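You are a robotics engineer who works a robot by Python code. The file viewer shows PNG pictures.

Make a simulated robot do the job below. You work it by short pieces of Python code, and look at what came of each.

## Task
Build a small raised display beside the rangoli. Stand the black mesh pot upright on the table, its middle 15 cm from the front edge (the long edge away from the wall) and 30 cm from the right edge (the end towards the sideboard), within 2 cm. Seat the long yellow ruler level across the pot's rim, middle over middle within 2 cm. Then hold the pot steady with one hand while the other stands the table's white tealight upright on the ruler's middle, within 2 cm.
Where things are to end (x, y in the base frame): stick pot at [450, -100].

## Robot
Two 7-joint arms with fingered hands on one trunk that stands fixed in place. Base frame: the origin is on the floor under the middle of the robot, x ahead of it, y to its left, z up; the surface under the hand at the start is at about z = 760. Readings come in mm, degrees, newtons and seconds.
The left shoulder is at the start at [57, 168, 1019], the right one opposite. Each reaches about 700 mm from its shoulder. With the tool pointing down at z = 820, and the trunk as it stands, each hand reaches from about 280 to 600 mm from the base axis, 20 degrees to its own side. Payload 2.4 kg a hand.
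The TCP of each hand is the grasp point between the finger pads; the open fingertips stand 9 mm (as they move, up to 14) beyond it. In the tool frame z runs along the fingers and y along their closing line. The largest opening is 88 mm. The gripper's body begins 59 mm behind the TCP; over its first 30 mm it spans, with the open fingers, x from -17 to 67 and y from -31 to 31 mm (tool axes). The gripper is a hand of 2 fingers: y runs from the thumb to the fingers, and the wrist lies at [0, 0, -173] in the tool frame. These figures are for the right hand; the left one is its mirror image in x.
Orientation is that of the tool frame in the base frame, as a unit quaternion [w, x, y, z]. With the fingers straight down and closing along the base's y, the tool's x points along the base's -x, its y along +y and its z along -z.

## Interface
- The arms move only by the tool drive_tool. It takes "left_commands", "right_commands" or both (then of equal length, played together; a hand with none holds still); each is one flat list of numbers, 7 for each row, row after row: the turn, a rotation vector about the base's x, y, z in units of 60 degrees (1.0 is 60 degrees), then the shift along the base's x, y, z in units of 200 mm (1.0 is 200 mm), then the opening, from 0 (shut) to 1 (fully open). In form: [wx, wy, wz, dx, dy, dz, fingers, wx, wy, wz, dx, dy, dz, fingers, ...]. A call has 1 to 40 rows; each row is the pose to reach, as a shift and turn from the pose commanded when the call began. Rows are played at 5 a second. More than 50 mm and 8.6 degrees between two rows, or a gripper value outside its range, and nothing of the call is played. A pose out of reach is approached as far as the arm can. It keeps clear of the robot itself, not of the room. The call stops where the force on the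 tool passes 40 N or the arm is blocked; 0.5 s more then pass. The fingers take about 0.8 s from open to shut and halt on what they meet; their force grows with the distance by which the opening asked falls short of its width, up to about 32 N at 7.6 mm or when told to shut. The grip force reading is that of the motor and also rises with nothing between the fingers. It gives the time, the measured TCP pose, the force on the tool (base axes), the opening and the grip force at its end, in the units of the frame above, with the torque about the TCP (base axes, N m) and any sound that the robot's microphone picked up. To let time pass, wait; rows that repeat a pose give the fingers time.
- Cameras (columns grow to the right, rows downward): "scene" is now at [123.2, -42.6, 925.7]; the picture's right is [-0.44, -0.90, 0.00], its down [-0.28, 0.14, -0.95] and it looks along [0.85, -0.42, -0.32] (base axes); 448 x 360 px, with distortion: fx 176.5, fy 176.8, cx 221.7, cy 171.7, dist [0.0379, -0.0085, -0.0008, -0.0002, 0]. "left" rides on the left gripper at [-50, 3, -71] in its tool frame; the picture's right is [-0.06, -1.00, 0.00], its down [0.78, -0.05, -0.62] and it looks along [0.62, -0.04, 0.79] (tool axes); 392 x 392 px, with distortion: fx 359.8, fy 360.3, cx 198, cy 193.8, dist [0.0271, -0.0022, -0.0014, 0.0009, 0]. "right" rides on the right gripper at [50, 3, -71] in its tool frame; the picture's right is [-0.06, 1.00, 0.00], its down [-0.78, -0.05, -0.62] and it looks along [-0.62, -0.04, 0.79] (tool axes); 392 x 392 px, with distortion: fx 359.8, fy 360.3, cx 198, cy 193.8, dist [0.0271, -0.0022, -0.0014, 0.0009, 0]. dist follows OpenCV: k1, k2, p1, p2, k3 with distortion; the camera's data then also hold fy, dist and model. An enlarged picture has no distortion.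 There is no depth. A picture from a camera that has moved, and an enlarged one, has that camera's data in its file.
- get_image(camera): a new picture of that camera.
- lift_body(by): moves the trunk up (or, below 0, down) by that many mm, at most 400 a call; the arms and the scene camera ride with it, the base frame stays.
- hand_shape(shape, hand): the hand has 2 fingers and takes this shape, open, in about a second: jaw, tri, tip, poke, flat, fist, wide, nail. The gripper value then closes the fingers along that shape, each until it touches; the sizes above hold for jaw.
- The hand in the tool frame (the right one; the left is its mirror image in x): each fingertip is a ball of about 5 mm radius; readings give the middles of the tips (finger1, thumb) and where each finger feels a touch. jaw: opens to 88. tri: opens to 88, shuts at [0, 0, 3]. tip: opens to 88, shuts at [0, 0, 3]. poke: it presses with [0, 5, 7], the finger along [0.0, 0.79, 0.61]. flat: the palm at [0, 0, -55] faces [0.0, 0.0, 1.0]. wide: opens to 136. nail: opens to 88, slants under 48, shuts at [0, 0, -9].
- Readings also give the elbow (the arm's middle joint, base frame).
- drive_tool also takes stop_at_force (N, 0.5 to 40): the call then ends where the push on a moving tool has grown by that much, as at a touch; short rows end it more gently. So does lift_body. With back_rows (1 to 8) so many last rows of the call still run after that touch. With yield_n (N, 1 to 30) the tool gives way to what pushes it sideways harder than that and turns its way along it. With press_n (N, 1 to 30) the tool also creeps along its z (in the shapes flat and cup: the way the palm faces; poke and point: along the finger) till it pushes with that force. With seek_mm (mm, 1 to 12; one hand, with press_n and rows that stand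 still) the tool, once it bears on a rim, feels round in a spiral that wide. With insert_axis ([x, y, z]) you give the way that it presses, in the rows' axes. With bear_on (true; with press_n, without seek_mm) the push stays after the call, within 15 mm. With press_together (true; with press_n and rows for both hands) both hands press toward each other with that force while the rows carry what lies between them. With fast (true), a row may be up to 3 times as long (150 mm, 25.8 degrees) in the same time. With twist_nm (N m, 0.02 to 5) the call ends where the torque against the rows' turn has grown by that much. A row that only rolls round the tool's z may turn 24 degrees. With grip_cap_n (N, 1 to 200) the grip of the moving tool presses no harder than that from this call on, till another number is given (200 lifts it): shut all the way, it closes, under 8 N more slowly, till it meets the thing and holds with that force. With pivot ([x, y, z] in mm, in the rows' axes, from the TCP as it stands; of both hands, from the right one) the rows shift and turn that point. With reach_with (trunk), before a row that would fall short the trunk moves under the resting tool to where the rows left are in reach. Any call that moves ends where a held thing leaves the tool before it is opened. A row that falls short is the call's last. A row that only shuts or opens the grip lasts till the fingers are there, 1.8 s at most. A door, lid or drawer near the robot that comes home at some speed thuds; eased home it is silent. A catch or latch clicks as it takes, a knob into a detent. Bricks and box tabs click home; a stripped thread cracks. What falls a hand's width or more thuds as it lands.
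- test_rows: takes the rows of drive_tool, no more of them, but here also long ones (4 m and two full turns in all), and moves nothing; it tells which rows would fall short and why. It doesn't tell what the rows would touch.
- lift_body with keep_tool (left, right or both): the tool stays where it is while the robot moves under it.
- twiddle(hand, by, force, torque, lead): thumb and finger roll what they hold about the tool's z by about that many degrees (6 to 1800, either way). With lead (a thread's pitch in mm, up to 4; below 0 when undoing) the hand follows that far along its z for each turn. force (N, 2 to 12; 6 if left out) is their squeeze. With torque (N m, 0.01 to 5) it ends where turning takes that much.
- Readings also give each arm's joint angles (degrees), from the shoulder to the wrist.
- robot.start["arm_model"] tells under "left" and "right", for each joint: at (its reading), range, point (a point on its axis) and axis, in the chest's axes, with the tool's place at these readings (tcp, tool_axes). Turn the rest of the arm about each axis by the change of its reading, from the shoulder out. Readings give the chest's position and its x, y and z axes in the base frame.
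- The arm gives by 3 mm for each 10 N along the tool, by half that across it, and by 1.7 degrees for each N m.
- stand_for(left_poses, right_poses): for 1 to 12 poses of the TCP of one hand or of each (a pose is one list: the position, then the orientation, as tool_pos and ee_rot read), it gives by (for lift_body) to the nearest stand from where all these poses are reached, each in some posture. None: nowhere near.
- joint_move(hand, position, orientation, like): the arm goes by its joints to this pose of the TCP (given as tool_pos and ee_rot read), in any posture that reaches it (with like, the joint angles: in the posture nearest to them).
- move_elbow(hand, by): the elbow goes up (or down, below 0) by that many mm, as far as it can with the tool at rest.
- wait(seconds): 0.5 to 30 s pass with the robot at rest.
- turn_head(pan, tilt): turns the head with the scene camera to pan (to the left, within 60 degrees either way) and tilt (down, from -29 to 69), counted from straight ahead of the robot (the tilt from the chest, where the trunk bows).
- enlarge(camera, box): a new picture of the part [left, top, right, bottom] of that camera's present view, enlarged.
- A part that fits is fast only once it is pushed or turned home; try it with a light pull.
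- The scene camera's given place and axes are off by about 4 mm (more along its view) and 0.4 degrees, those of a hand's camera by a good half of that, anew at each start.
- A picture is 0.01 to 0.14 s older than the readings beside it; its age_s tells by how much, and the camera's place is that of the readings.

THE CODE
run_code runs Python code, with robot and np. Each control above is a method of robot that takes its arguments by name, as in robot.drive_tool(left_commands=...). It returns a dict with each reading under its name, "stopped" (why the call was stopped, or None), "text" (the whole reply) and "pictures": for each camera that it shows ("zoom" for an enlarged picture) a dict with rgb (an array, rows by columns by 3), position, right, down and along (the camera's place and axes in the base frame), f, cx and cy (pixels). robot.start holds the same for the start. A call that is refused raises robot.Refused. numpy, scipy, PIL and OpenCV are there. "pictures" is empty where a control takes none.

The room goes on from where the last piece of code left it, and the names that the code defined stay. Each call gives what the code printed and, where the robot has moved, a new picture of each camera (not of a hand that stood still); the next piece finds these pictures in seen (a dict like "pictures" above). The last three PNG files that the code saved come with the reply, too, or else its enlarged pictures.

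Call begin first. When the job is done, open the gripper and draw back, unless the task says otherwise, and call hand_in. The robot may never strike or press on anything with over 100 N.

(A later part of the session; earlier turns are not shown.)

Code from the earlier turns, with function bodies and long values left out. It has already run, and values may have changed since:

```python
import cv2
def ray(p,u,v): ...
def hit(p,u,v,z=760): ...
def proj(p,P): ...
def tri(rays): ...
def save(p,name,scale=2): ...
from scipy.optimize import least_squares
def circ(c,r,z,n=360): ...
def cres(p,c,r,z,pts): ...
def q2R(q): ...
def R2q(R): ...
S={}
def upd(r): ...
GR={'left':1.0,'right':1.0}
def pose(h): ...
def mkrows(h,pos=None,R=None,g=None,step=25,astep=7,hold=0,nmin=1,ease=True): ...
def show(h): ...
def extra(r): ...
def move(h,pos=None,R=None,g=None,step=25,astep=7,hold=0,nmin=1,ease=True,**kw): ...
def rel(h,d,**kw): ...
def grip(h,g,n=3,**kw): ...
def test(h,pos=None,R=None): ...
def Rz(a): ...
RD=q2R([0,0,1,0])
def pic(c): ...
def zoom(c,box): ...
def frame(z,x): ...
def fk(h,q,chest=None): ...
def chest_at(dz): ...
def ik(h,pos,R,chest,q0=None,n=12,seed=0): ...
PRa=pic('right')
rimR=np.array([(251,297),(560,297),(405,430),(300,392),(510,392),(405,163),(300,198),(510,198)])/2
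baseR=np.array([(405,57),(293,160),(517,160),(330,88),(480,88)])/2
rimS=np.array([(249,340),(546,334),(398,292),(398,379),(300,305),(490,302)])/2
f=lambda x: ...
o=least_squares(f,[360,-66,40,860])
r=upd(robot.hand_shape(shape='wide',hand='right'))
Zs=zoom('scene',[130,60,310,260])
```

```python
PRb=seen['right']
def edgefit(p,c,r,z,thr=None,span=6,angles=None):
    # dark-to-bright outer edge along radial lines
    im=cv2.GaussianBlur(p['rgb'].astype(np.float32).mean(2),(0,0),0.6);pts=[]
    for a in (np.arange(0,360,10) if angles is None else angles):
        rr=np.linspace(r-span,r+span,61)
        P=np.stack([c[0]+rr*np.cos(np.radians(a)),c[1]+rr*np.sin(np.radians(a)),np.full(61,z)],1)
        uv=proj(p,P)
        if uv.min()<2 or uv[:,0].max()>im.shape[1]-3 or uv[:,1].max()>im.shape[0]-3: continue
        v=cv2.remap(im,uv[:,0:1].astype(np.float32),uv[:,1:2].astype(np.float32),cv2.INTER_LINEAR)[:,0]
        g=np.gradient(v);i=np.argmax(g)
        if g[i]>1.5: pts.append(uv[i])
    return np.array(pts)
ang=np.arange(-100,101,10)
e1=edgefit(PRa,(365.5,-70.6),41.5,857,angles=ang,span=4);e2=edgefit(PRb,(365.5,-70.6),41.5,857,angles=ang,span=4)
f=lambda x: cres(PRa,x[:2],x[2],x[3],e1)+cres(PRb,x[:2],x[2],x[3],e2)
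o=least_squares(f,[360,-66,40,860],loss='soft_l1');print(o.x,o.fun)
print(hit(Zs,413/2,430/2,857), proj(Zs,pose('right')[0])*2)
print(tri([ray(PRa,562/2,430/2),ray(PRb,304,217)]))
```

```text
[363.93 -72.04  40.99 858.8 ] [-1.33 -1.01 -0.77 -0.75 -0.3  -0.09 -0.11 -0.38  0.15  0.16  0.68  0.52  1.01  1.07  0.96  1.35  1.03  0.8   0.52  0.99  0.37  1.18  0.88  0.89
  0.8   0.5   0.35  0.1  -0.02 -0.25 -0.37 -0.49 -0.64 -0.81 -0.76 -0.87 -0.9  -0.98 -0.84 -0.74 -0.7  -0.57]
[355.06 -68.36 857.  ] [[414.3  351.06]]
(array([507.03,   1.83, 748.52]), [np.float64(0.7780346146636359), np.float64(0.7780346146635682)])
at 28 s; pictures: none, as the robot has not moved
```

```python
PRb=pic('right')
e2=edgefit(PRb,(365.5,-70.6),41.5,857,angles=ang,span=4)
for z in(854,857,860):
    o=least_squares(lambda x:cres(PRb,x[:2],x[2],z,e2),[360,-66,40],loss='soft_l1');print(z,o.x,np.abs(o.fun).max())
    o=least_squares(lambda x:cres(PRa,x[:2],x[2],z,e1),[360,-66,40],loss='soft_l1');print(z,o.x,np.abs(o.fun).max())
p,R=pose('right')
print(proj(Zs,[p+R.apply(t) for t in S['right_fingertips']])*2)
move('right',[365,-71.5,848],RD,g=0.8,hold=2,step=10,stop_at_force=4)
Zs=zoom('scene',[130,90,310,260]);save(Zs,'b.png')
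```

```text
854 [365.7  -73.13  43.19] 0.1326059318322237
854 [367.72 -71.29  42.02] 0.4511231945974785
857 [364.17 -72.98  41.93] 0.12873202750088808
857 [365.81 -71.21  41.27] 0.4429867489249162
860 [362.63 -72.82  40.67] 0.1248588153549548
860 [363.91 -71.13  40.52] 0.43485538869043694
[[247.24 351.34]
 [559.82 336.37]]
right t 30.6 pos [366.4, -69.3, 847.6] q [-0.001, -0.001, 1.0, 0.002] F [0.6, 0.2, 0.0] M [-0.02, 0.01, 0.0] open 106.1 grip 0.1 
   J [111.6, 36.1, -104.9, 116.4, 96.4, -78.8, -11.7] elbow [284.1, -305.9, 1065.8] tips [[-0.1, 60.1, -3.1], [-0.5, -59.6, -2.7]] stopped None
   >> left_mean force: [-0.24, 0.29, -0.12]
   >> right_mean force: [-0.02, -0.14, 0.22]
   >> right joints allow a turn about the tool's z of: [200.0, -160.0]
at 31 s; pictures: scene, right, b.png
```

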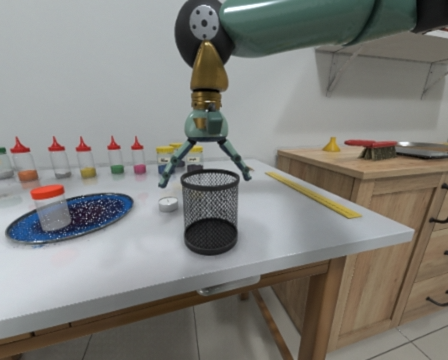

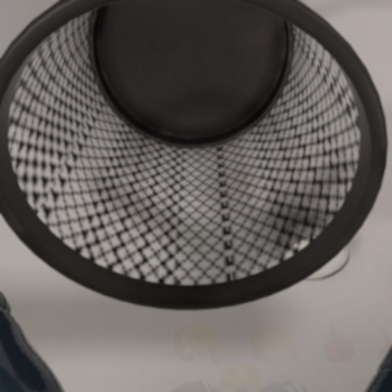

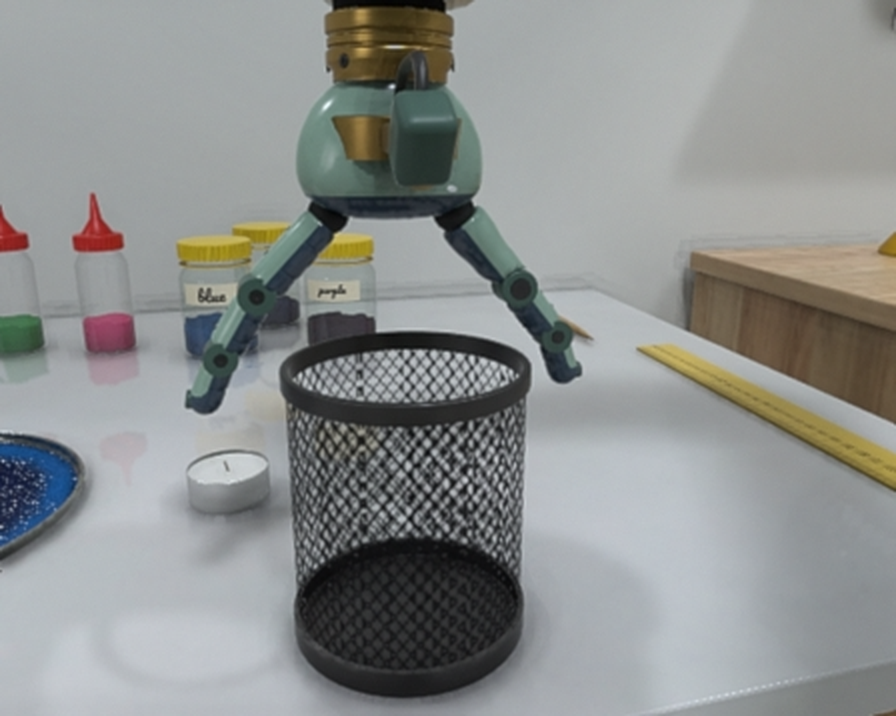

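```python
rel('right',[-2,-3.5,-1],hold=2)
for g in (0.72,0.66):
    grip('right',g,n=2,grip_cap_n=6)
Zs=zoom('scene',[130,90,310,260]);save(Zs,'b.png')
```

```text
right t 31.3 pos [364.2, -74.1, 847.5] q [-0.001, -0.001, 1.0, 0.002] F [0.2, -0.5, -0.1] M [-0.02, -0.01, -0.01] open 106.1 grip 0.1 
   J [111.7, 37.0, -105.0, 117.3, 96.2, -78.8, -11.7] elbow [284.5, -309.5, 1063.2] tips [[-0.1, 60.1, -3.1], [-0.5, -59.6, -2.7]] stopped None
   >> left_mean force: [0.29, 0.35, -0.19]
   >> right_mean force: [0.4, -0.19, 0.16]
   >> right joints allow a turn about the tool's z of: [200.0, -160.0]
right t 32.3 pos [364.2, -74.1, 847.6] q [-0.001, -0.001, 1.0, 0.002] F [-0.4, 0.4, 0.1] M [0.0, 0.02, -0.01] open 93.7 grip 0.1 
   J [111.7, 37.0, -105.0, 117.3, 96.2, -78.8, -11.7] elbow [284.5, -309.5, 1063.2] tips [[0.4, 53.0, 0.6], [0.1, -55.3, 0.5]] stopped None
   >> left_mean force: [-0.34, -0.01, 0.17]
   >> right_mean force: [-0.06, -0.46, -0.07]
   >> right joints allow a turn about the tool's z of: [200.0, -160.0]
right t 33.0 pos [364.2, -74.1, 847.6] q [-0.001, -0.001, 1.0, 0.002] F [1.0, 0.1, 0.1] M [0.01, 0.01, 0.03] open 88.1 grip 0.0 
   J [111.7, 37.0, -105.0, 117.3, 96.2, -78.8, -11.7] elbow [284.5, -309.5, 1063.2] tips [[0.3, 50.0, 2.2], [0.3, -49.5, 3.8]] stopped None
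   >> left_mean force: [0.31, 0.1, 0.32]
   >> right_mean force: [-0.03, -0.11, -0.11]
   >> right joints allow a turn about the tool's z of: [200.0, -160.0]
at 33 s; pictures: scene, right, b.png
```

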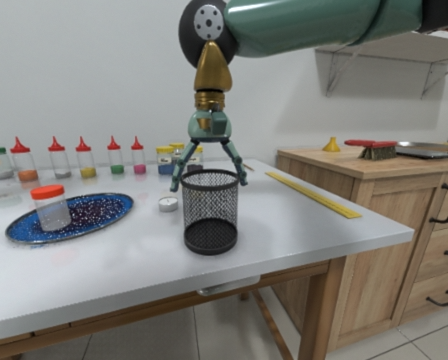

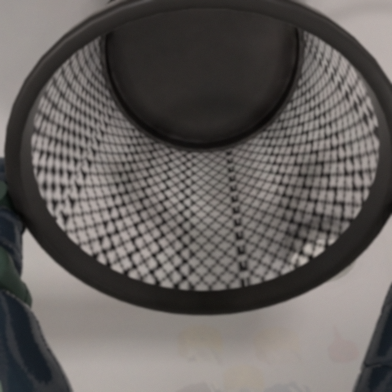

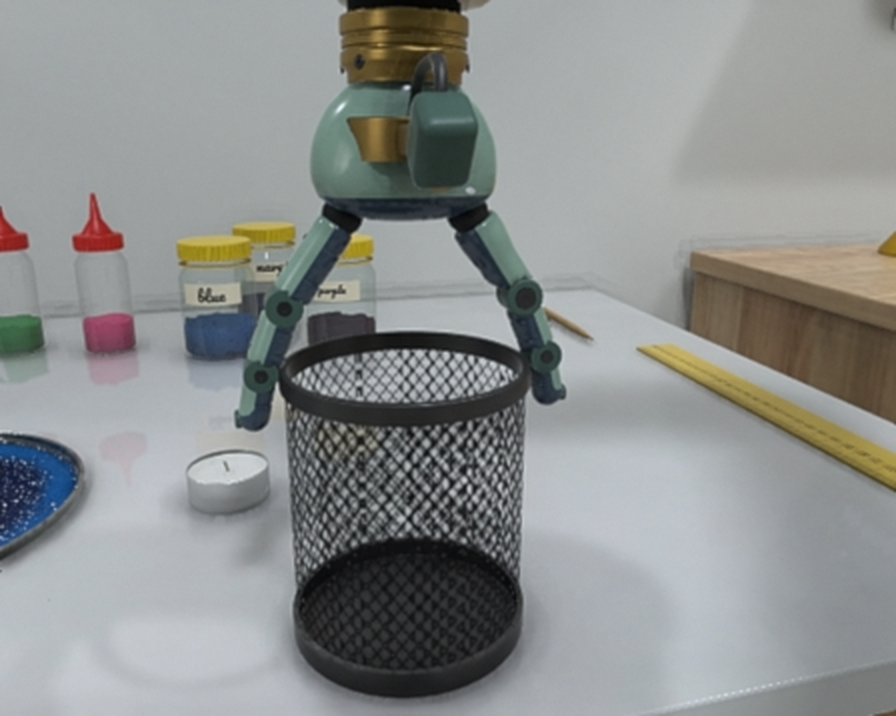

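```python
rel('right',[0,1.2,1.5],hold=1)
grip('right',0.58,n=3,grip_cap_n=7)
grip('right',0.45,n=4,grip_cap_n=7)
Zs=zoom('scene',[130,90,310,260]);save(Zs,'b.png')
```

```text
right t 33.5 pos [365.0, -72.7, 844.9] q [-0.001, -0.001, 1.0, 0.002] F [-0.4, -0.5, 0.0] M [-0.01, 0.0, 0.01] open 88.4 grip 0.0 
   J [111.7, 36.9, -105.0, 117.3, 96.3, -78.9, -11.7] elbow [284.5, -309.5, 1063.2] tips [[0.3, 50.0, 2.2], [-0.4, -51.2, 2.4]] stopped None
   >> right joints allow a turn about the tool's z of: [200.0, -160.0]
right t 34.7 pos [365.1, -72.8, 845.0] q [-0.001, -0.001, 1.0, 0.002] F [0.1, 0.5, 1.4] M [0.02, -0.01, -0.05] open 81.6 grip 7.2 
   J [111.7, 36.9, -105.0, 117.3, 96.3, -78.9, -11.7] elbow [284.5, -309.5, 1063.2] tips [[0.1, 43.9, 4.3], [0.1, -44.3, 4.0]] stopped None
   >> left_mean force: [0.05, 0.33, 0.0]
   >> right_mean force: [0.01, -0.26, 0.58]
   >> right_touch: [[0.4, 40.4, -10.1], [1.3, -39.7, -11.1]]
   >> right joints allow a turn about the tool's z of: [200.0, -160.0]
right t 35.7 pos [365.0, -72.8, 845.0] q [-0.001, -0.001, 1.0, 0.002] F [-0.6, -1.1, 0.6] M [0.01, 0.0, 0.01] open 81.5 grip 6.7 
   J [111.7, 36.9, -105.0, 117.3, 96.3, -78.9, -11.7] elbow [284.5, -309.5, 1063.2] tips [[0.1, 43.9, 4.3], [0.1, -44.3, 4.0]] stopped None
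   >> left_mean force: [-0.03, 0.02, -0.01]
   >> right_mean force: [0.05, -0.5, 0.45]
   >> right_touch: [[0.3, 40.5, -9.4], [2.1, -39.8, -11.1]]
   >> right joints allow a turn about the tool's z of: [200.0, -160.0]
at 36 s; pictures: scene, right, b.png
```

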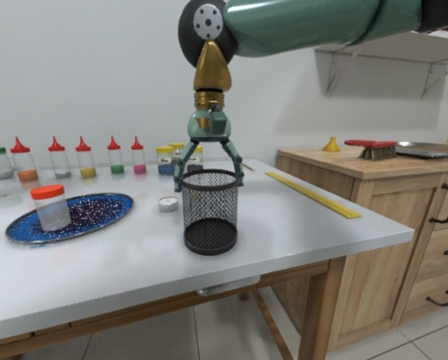

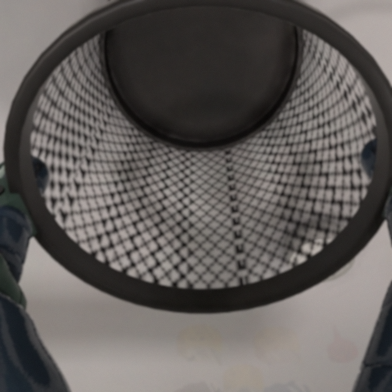

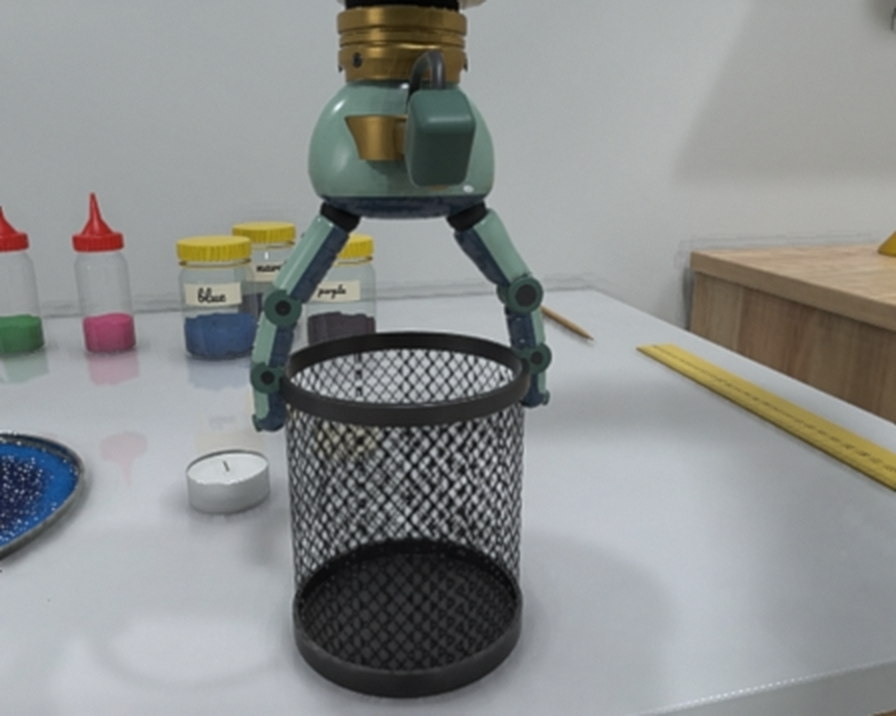

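```python
PRg=seen['right']
rel('right',[0,0,25],step=8,hold=3)
Zs=zoom('scene',[130,90,310,260]);save(Zs,'b.png')
```

```text
right t 37.6 pos [363.7, -72.7, 872.2] q [-0.001, -0.001, 1.0, 0.002] F [-0.8, 0.3, -0.8] M [0.01, 0.01, -0.03] open 81.5 grip 6.6 
   J [114.2, 37.3, -102.5, 117.1, 99.9, -81.7, -12.4] elbow [278.2, -312.1, 1077.9] tips [[0.1, 43.9, 4.3], [0.1, -44.3, 4.0]] stopped None
   >> left_mean force: [0.12, -0.01, -0.03]
   >> right_mean force: [-0.16, 0.2, -1.06]
   >> right_touch: [[0.0, 41.5, -10.1], [1.4, -38.5, -9.6]]
   >> right joints allow a turn about the tool's z of: [200.0, -160.0]
at 38 s; pictures: scene, right, b.png
```

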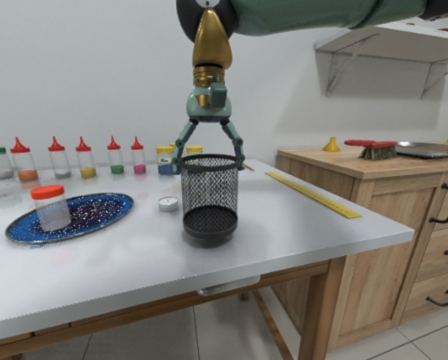

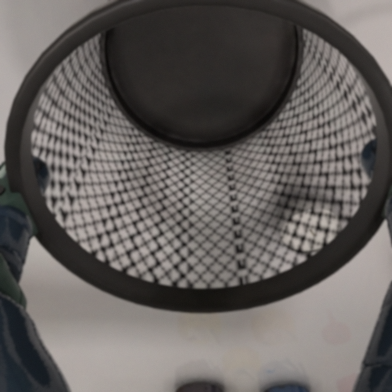

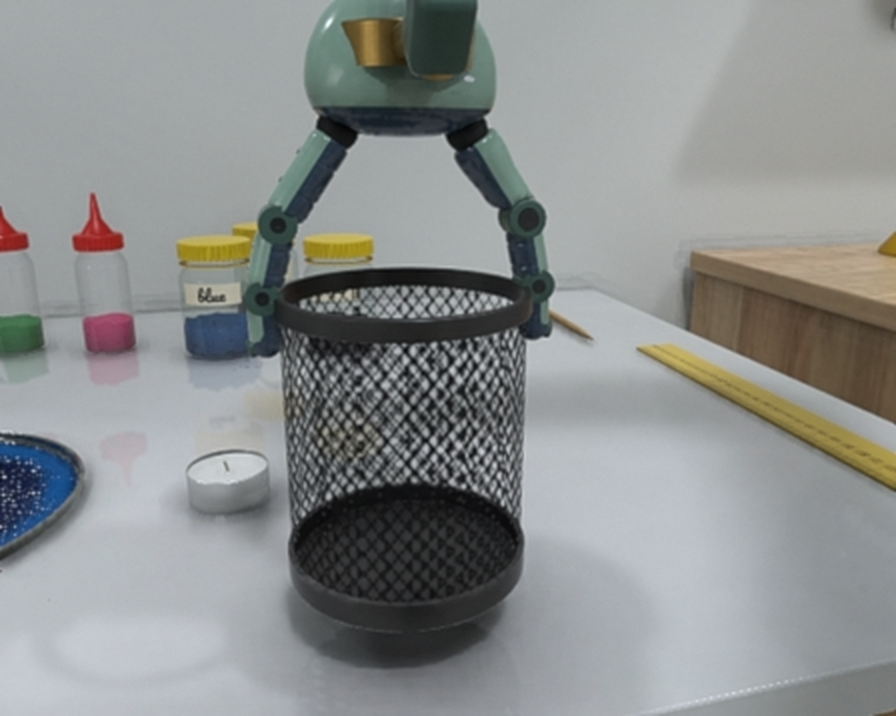

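```python
move('right',[450.5,-100,868],step=15,hold=2)
move('right',[450.5,-100,853],step=8,hold=2)
rel('right',[0,0,-12],step=2,ease=False,stop_at_force=2.0)
r=upd(robot.wait(seconds=0.6));show('right');extra(r)
Zs=zoom('scene',[150,100,310,240]);save(Zs,'b.png')
```

```text
right t 39.9 pos [448.7, -99.7, 869.7] q [-0.001, -0.001, 1.0, 0.002] F [0.6, -0.3, -1.6] M [0.0, -0.04, -0.04] open 81.4 grip 7.6 
   J [110.8, 34.1, -102.8, 93.8, 100.0, -83.4, -32.1] elbow [288.5, -298.1, 1068.5] tips [[0.1, 43.9, 4.3], [0.1, -44.3, 4.0]] stopped None
   >> left_mean force: [0.3, -0.1, -0.21]
   >> right_mean force: [0.42, -0.09, -0.76]
   >> right_touch: [[0.1, 40.9, -9.7], [1.3, -39.8, -10.4]]
   >> right joints allow a turn about the tool's z of: [220.0, -140.0]
right t 41.4 pos [452.8, -102.1, 850.9] q [-0.001, -0.001, 1.0, 0.002] F [0.6, 0.4, -0.7] M [-0.03, 0.02, 0.01] open 81.4 grip 6.8 
   J [108.6, 34.0, -103.5, 93.1, 98.1, -81.6, -32.6] elbow [292.0, -298.1, 1060.2] tips [[0.1, 43.9, 4.3], [0.1, -44.3, 4.0]] stopped None
   >> left_mean force: [0.36, 0.46, 0.3]
   >> right_mean force: [-0.32, -0.01, -1.12]
   >> right_touch: [[0.1, 39.6, -9.3], [0.2, -40.0, -10.6]]
   >> right joints allow a turn about the tool's z of: [220.0, -140.0]
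right t 42.5 pos [451.2, -100.7, 850.3] q [-0.001, -0.001, 1.0, 0.002] F [0.2, 0.7, 1.4] M [0.01, 0.01, -0.03] open 78.7 grip 7.1 
   J [108.4, 34.0, -103.5, 93.3, 97.9, -81.5, -32.4] elbow [291.2, -298.1, 1057.3] tips [[0.8, 41.0, 4.8], [0.0, -41.6, 3.8]] stopped stopped in row 3 (right hand): the force on the tool changed by as much as was asked; the commanded pose now lies on the row's line, as far along as the tool got
   >> right_touch: [[0.5, 39.5, 3.7], [0.8, -39.7, 0.1]]
   >> right joints allow a turn about the tool's z of: [220.0, -140.0]
   >> stopped in row 3 (right hand): the force on the tool changed by as much as was asked; the commanded pose now lies on the row's line, as far along as the tool got
right t 43.1 pos [451.2, -100.7, 850.3] q [-0.001, -0.001, 1.0, 0.002] F [0.2, 0.3, 1.4] M [-0.01, 0.0, 0.04] open 78.8 grip 6.7 
   J [108.4, 34.0, -103.5, 93.3, 97.9, -81.5, -32.4] elbow [291.2, -298.1, 1057.3] tips [[0.8, 41.0, 4.8], [0.0, -41.6, 3.8]] stopped None
   >> left_mean force: [0.03, 0.16, 0.26]
   >> right_mean force: [-0.1, 0.41, 1.01]
   >> right_touch: [[-0.2, 39.2, 2.8], [-0.3, -39.4, 0.3]]
at 43 s; pictures: scene, right, b.png
```

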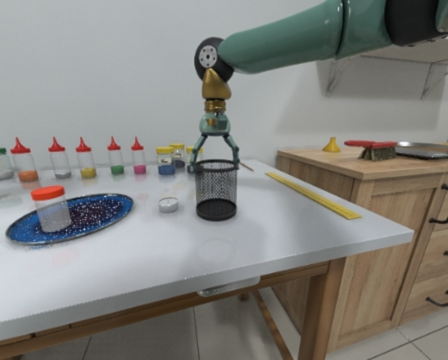

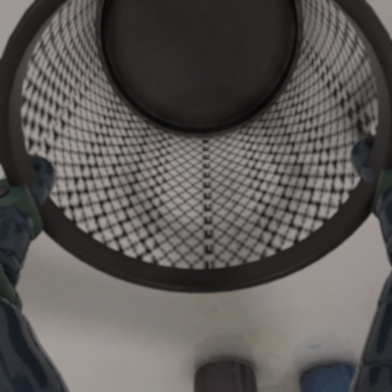

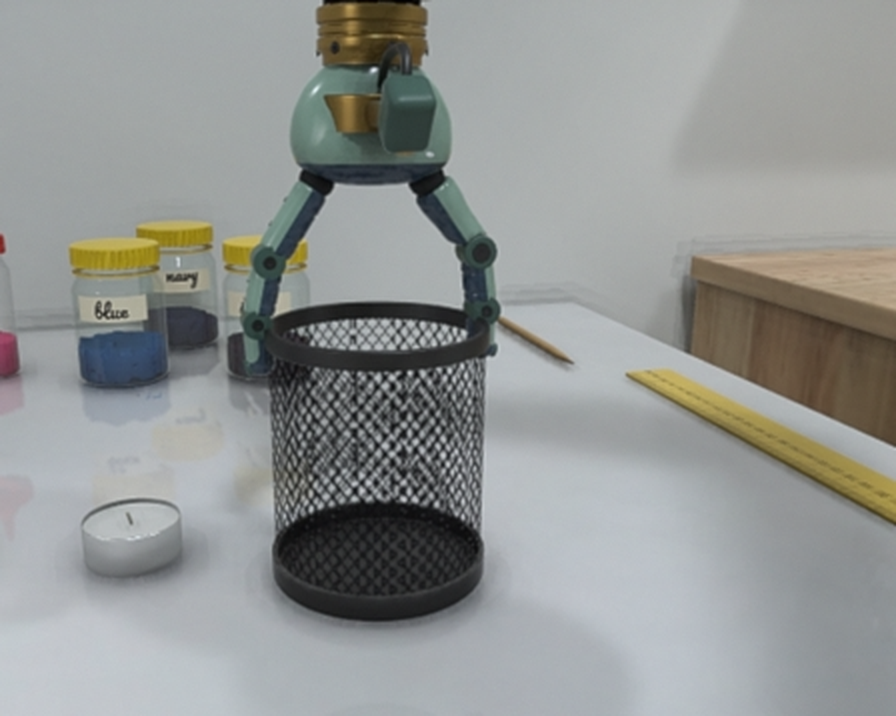

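```python
PRc=pic('right')
im=Zs['rgb'].copy();im=cv2.resize(im,None,fx=2,fy=2,interpolation=cv2.INTER_CUBIC)
rimS=np.array([(265,330),(491,325),(378,301),(378,353)])/2
baseS=np.array([(273,575),(484,568),(378,618)])/2
o=least_squares(lambda x:cres(Zs,x[:2],41.5,760,baseS),[450,-100]);print('base',o.x,o.fun)
o=least_squares(lambda x:cres(Zs,x[:2],41.5,x[2],rimS),[450,-100,857]);print('rim',o.x,o.fun)
for P,c in((PRg,(365,-72)),(PRc,(446,-100))):
    e=edgefit(P,c,41.5,857,angles=np.arange(-60,61,10),span=5)
    o=least_squares(lambda x:cres(P,x[:2],41.5,x[2],e),[*c,857],loss='soft_l1');print(o.x,o.fun)
```

```text
base [454.22 -99.58] [ 0.83  0.81 -0.25]
rim [443.26 -97.45 861.52] [-0.8  -0.78  0.64  0.88]
[364.01 -71.18 859.01] [-0.04 -0.05 -0.06  0.08  0.24  0.08 -0.22 -0.18  0.21 -0.03 -0.06 -0.07  0.11]
[ 447.87 -101.34  857.52] [ 0.05  0.02 -0.09  0.04 -0.08  0.06 -0.06  0.05  0.06 -0.05  0.05 -0.   -0.04]
at 43 s; pictures: none, as the robot has not moved
```

```python
grip('right',0.62,n=2)
grip('right',0.8,n=3)
rel('right',[0,0,60],step=15)
move('right',[400,-100,950],RD,hold=2)
PRd=pic('right')
Zs=zoom('scene',[150,100,310,240]);save(Zs,'b.png')
e=edgefit(PRd,(448,-101),41.5,858,angles=np.arange(-100,101,10),span=6)
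for z in (856,858,860):
    o=least_squares(lambda x:cres(PRd,x[:2],x[2],z,e),[448,-100,41],loss='soft_l1');print(z,o.x,np.abs(o.fun).max())
```

```text
right t 44.0 pos [451.2, -100.7, 849.9] q [-0.001, -0.001, 1.0, 0.002] F [0.1, 1.5, 0.5] M [-0.02, 0.03, -0.01] open 85.0 grip 0.0 
   J [108.3, 34.0, -103.6, 93.3, 97.9, -81.4, -32.3] elbow [291.2, -298.1, 1057.3] tips [[-0.1, 46.4, 5.0], [-0.3, -46.0, 4.0]] stopped None
   >> left_mean force: [0.28, 0.05, -0.09]
   >> right_mean force: [-0.01, 0.29, 0.68]
   >> right_touch: [[-0.8, 39.0, -9.3], -]
   >> right joints allow a turn about the tool's z of: [220.0, -140.0]
right t 45.4 pos [451.2, -100.9, 849.8] q [-0.001, -0.001, 1.0, 0.002] F [0.1, 0.2, -0.3] M [0.02, -0.01, 0.0] open 108.4 grip 0.1 
   J [108.3, 34.0, -103.6, 93.3, 97.9, -81.4, -32.3] elbow [291.2, -298.1, 1057.3] tips [[0.1, 60.7, -2.6], [-0.2, -59.6, -3.3]] stopped None
   >> left_mean force: [-0.03, -0.01, 0.04]
   >> right_mean force: [-0.01, 0.23, 0.26]
   >> right joints allow a turn about the tool's z of: [220.0, -140.0]
right t 47.0 pos [453.0, -100.1, 909.3] q [-0.001, -0.001, 1.0, 0.002] F [-0.4, 0.4, 0.2] M [-0.01, 0.01, -0.02] open 108.4 grip 0.2 
   J [113.7, 33.7, -99.1, 91.4, 102.7, -89.0, -33.5] elbow [289.0, -295.3, 1081.7] tips [[0.1, 60.7, -2.6], [-0.2, -59.6, -3.3]] stopped None
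   >> right joints allow a turn about the tool's z of: [210.0, -140.0]
right t 48.5 pos [399.6, -101.6, 950.5] q [-0.001, -0.001, 1.0, 0.002] F [0.0, -0.5, 0.4] M [-0.02, 0.0, 0.0] open 108.4 grip 0.1 
   J [120.4, 39.1, -96.8, 105.2, 108.3, -92.4, -24.6] elbow [265.6, -316.3, 1106.5] tips [[0.1, 60.7, -2.6], [-0.2, -59.6, -3.3]] stopped None
   >> left_mean force: [0.56, 0.08, 0.13]
   >> right_mean force: [0.09, -0.2, -0.1]
   >> right joints allow a turn about the tool's z of: [220.0, -150.0]
856 [ 446.64 -100.17   41.36] 0.35565782564651727
858 [ 445.47 -100.14   40.86] 0.351365331173497
860 [ 444.3  -100.12   40.36] 0.34707330410184767
at 49 s; pictures: scene, right, b.png
```

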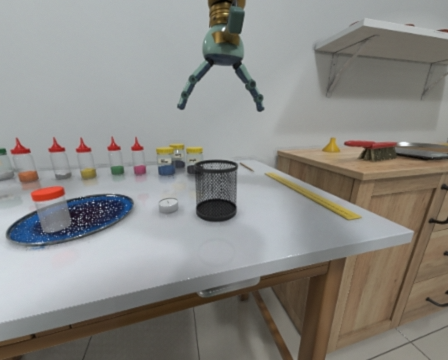

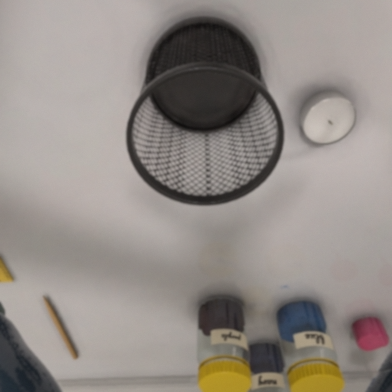

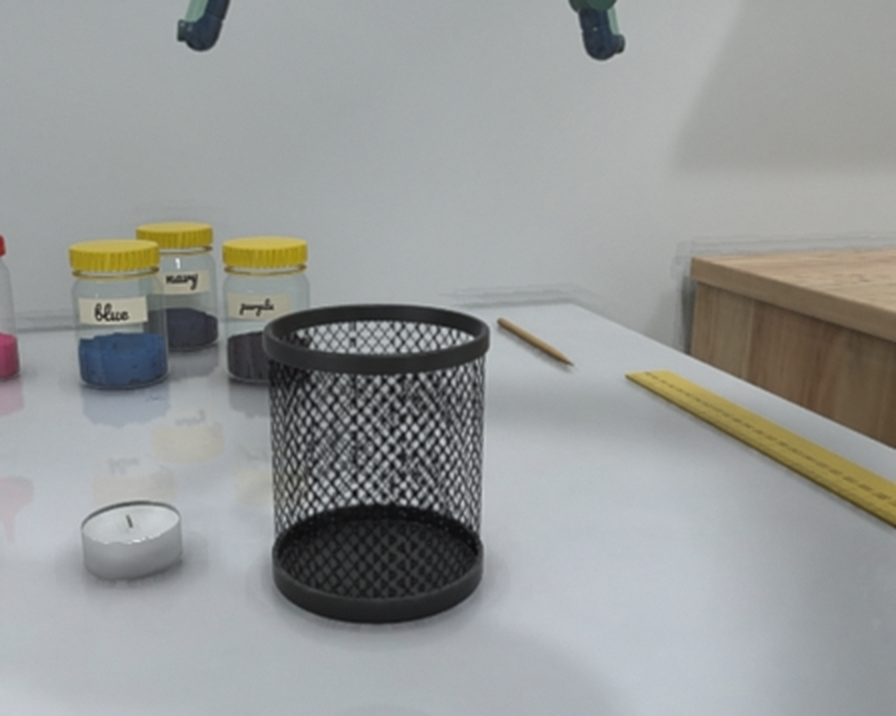

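```python
POT=np.array([446.5,-100.3])
move('right',[340,-341,950],RD,hold=1)
r=upd(robot.hand_shape(shape='nail',hand='right'));GR['right']=1.0;show('right');extra(r)
upd(robot.turn_head(pan=-38,tilt=18))
PRe=pic('right');save(PRe,'a.png',2.5)
```

```text
right t 51.8 pos [340.0, -338.6, 949.1] q [0.001, 0.002, 1.0, -0.001] F [0.0, 0.2, -0.3] M [-0.01, -0.04, 0.0] open 108.4 grip 0.1 
   J [121.6, 82.2, -94.3, 110.6, 99.6, -106.3, -60.1] elbow [115.2, -431.9, 1048.2] tips [[0.1, 60.7, -2.6], [-0.2, -59.6, -3.3]] stopped None
   >> right joints allow a turn about the tool's z of: [230.0, -110.0]
right t 52.7 pos [340.0, -338.7, 949.2] q [0.001, 0.003, 1.0, -0.001] F [0.4, -0.3, -0.4] M [0.05, 0.01, 0.03] open 88.1 grip 0.1 
   J [121.6, 82.2, -94.3, 110.6, 99.6, -106.3, -60.1] elbow [115.2, -431.9, 1048.2] tips [[0.0, 49.4, 3.5], [-0.2, -50.1, 2.9]] stopped None
at 54 s; pictures: scene, right, a.png
```

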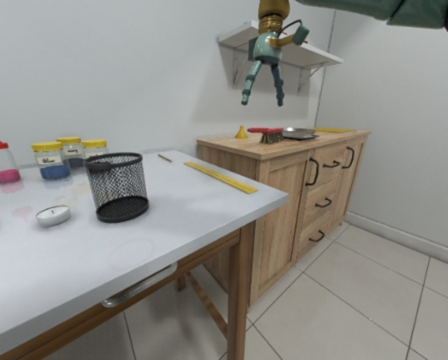

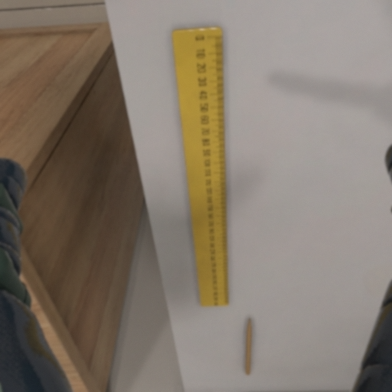

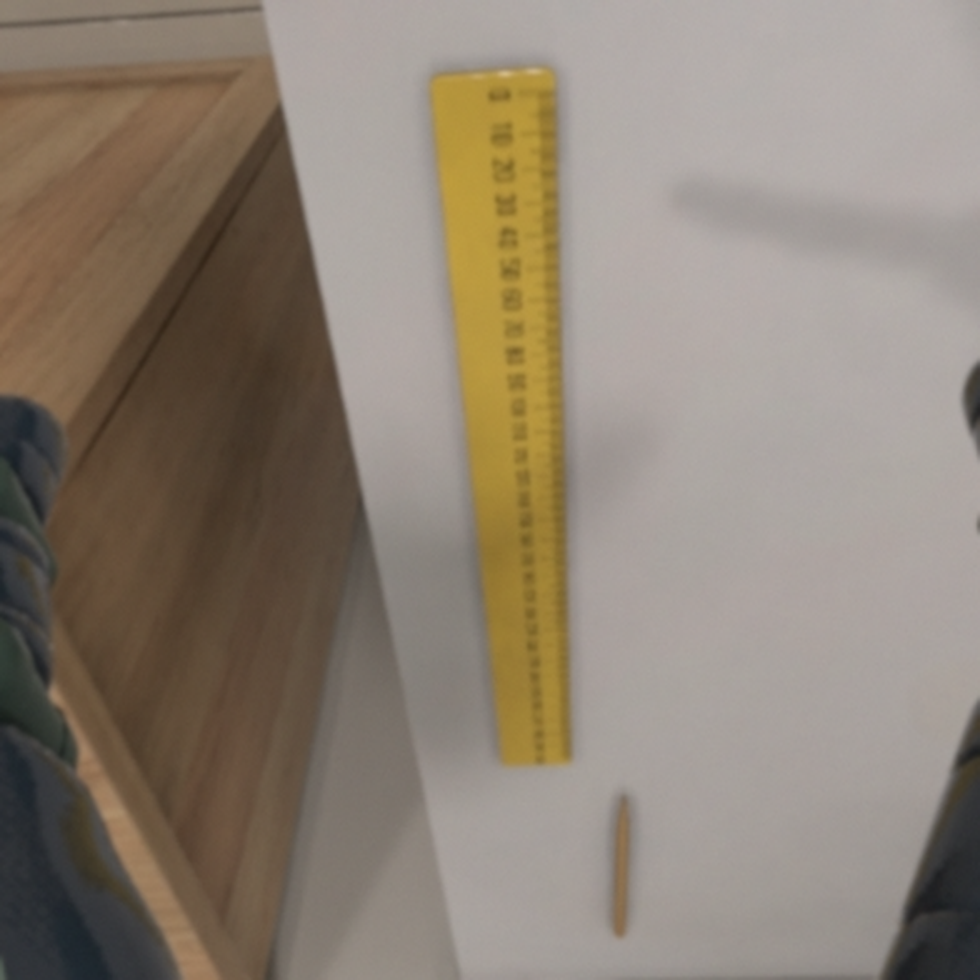

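```python
C=[hit(PRe,u/2.5,v/2.5,762) for u,v in[(431,74),(554,68),(502,767),(573,764)]]
print(np.array(C),np.mean(C,0))
Za=zoom('right',[160,10,240,90]);save(Za,'a.png')
Zb=zoom('scene',[205,160,275,210]);save(Zb,'b.png')
Zc=zoom('right',[150,130,270,250]);save(Zc,'c.png')
```

```text
[[ 351.65 -357.16  762.  ]
 [ 352.35 -324.27  762.  ]
 [ 666.26 -357.21  762.  ]
 [ 666.   -322.84  762.  ]] [ 509.07 -340.37  762.  ]
at 54 s; pictures: a.png, b.png, c.png
```

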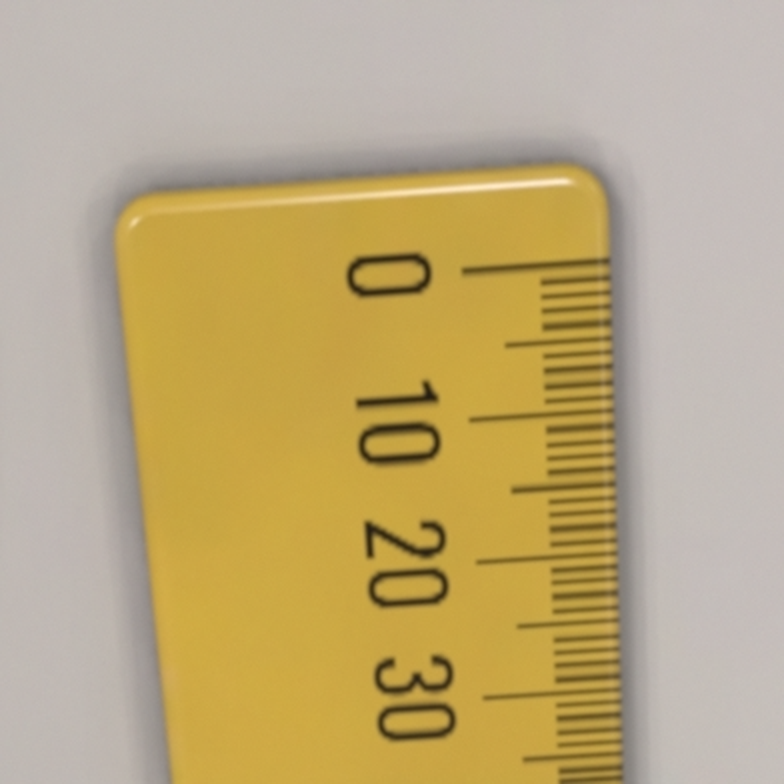

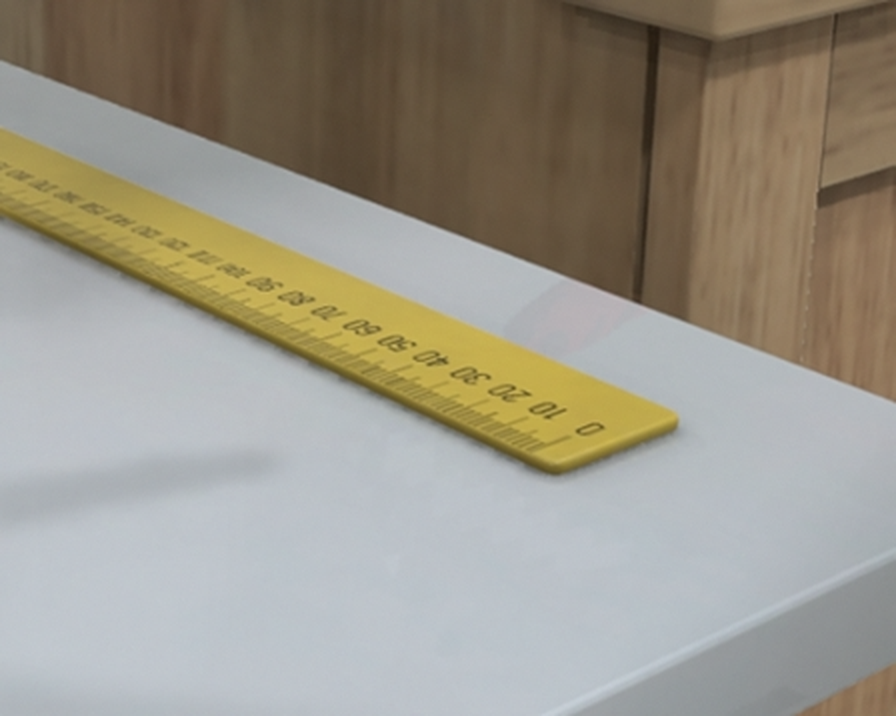

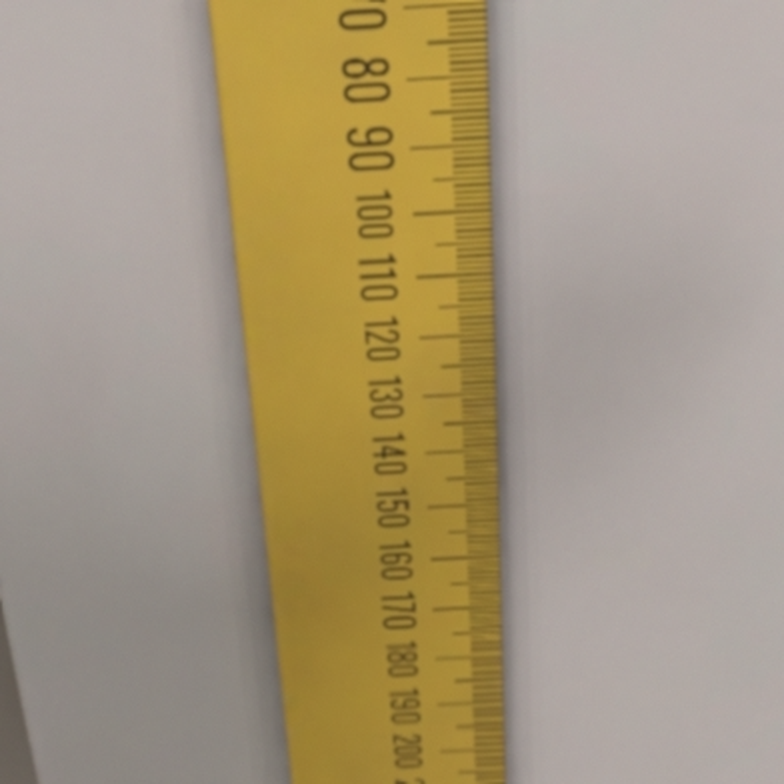

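```python
print(hit(Zc,450/2,506/2,763), hit(Za,540/2,265/2,763))
test('right',[509,-340.4,800],RD)
move('right',[509,-340.4,830],RD,g=0.5,hold=1)
move('right',[509,-340.4,795],RD,step=12,hold=3)
PRf=pic('right');save(PRf,'a.png',2.5)
Zb=zoom('scene',[175,125,275,205]);save(Zb,'b.png')
```

```text
[ 509.05 -330.65  763.  ] [ 357.91 -328.75  763.  ]
every row is in reach
right fingertips at the last pose, as now bent (base frame): [[508.0, -292.0, 797.0], [508.0, -391.0, 797.0]]
right t 56.9 pos [508.4, -341.4, 830.1] q [0.0, -0.001, 1.0, 0.0] F [0.0, 0.0, 0.1] M [0.0, 0.0, 0.0] open 43.4 grip 0.1 
   J [100.4, 48.5, -99.9, 58.0, 95.5, -83.6, -81.2] elbow [255.5, -350.7, 1031.3] tips [[-0.6, 27.5, -7.9], [0.4, -28.3, -9.1]] stopped None
   >> right joints allow a turn about the tool's z of: [250.0, -90.0]
right t 58.6 pos [508.4, -340.4, 794.9] q [0.0, -0.001, 1.0, 0.0] F [0.5, -0.1, 0.2] M [-0.01, 0.01, 0.01] open 43.4 grip 0.1 
   J [95.6, 47.6, -99.5, 56.4, 94.8, -79.4, -81.7] elbow [259.0, -350.2, 1012.8] tips [[-0.6, 27.5, -7.9], [0.4, -28.3, -9.1]] stopped None
   >> left_mean force: [0.26, 0.3, -0.17]
   >> right_mean force: [-0.07, 0.13, -0.05]
   >> right joints allow a turn about the tool's z of: [250.0, -90.0]
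at 59 s; pictures: scene, right, a.png, b.png
```

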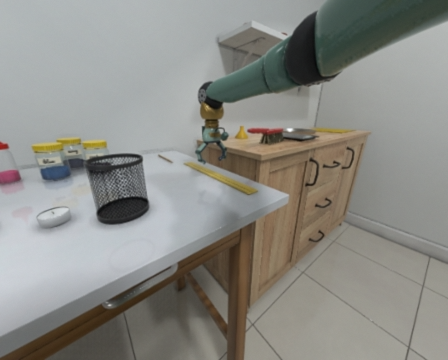

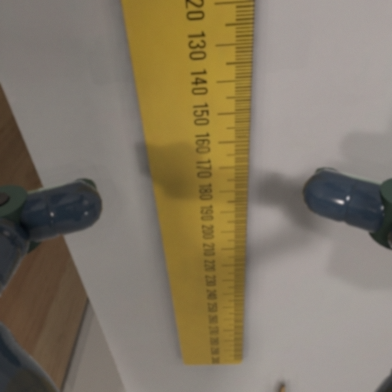

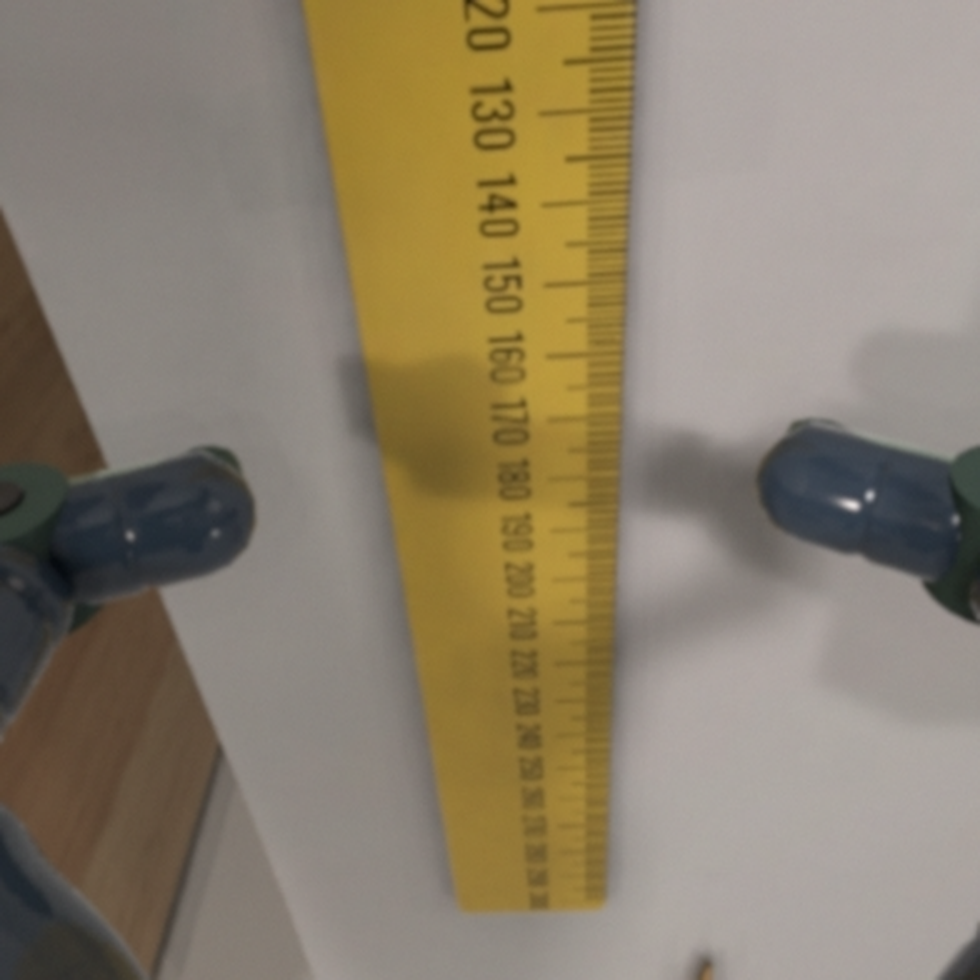

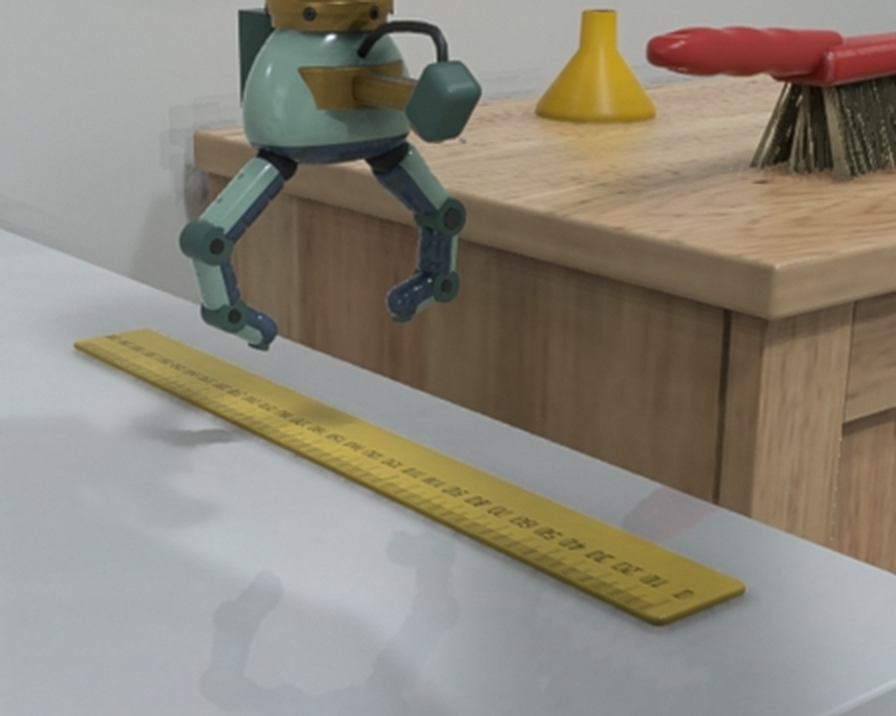

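```python
for u,v in[(548,285),(629,281),(352,298),(303,0),(637,0),(458,910),(606,908),(545,113)]: print(hit(PRf,u/2.5,v/2.5,763))
p,R=pose('right')
print([p+R.apply(t) for t in S['right_fingertips']], proj(PRf,[p+R.apply(t) for t in S['right_fingertips']])*2.5)
move('right',[508.5,-340.4,768],RD,step=10,hold=3)
PRh=pic('right');save(PRh,'a.png',2.5)
Zb=zoom('scene',[190,145,250,193]);save(Zb,'b.png')
```

```text
[ 508.76 -333.98  763.  ]
[ 508.83 -323.92  763.  ]
[ 509.1  -358.71  763.  ]
[ 475.84 -358.41  763.  ]
[ 477.85 -324.22  763.  ]
[ 665.26 -358.57  763.  ]
[ 666.1  -324.24  763.  ]
[ 488.27 -333.88  763.  ]
[array([ 508.94, -312.9 ,  802.8 ]), array([ 508.06, -368.7 ,  804.  ])] [[804.14 472.71]
 [182.47 501.42]]
right t 60.3 pos [508.6, -340.0, 767.3] q [0.0, 0.003, 1.0, 0.0] F [0.2, 0.1, -0.1] M [-0.01, 0.03, 0.0] open 43.4 grip 0.0 
   J [91.8, 46.1, -99.1, 53.6, 94.5, -76.3, -82.3] elbow [260.8, -341.8, 1002.5] tips [[-0.6, 27.5, -7.9], [0.4, -28.3, -9.1]] stopped None
   >> left_mean force: [0.06, 0.1, -0.15]
   >> right_mean force: [0.19, -0.35, 0.08]
   >> right joints allow a turn about the tool's z of: [250.0, -90.0]
at 60 s; pictures: scene, right, a.png, b.png
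```

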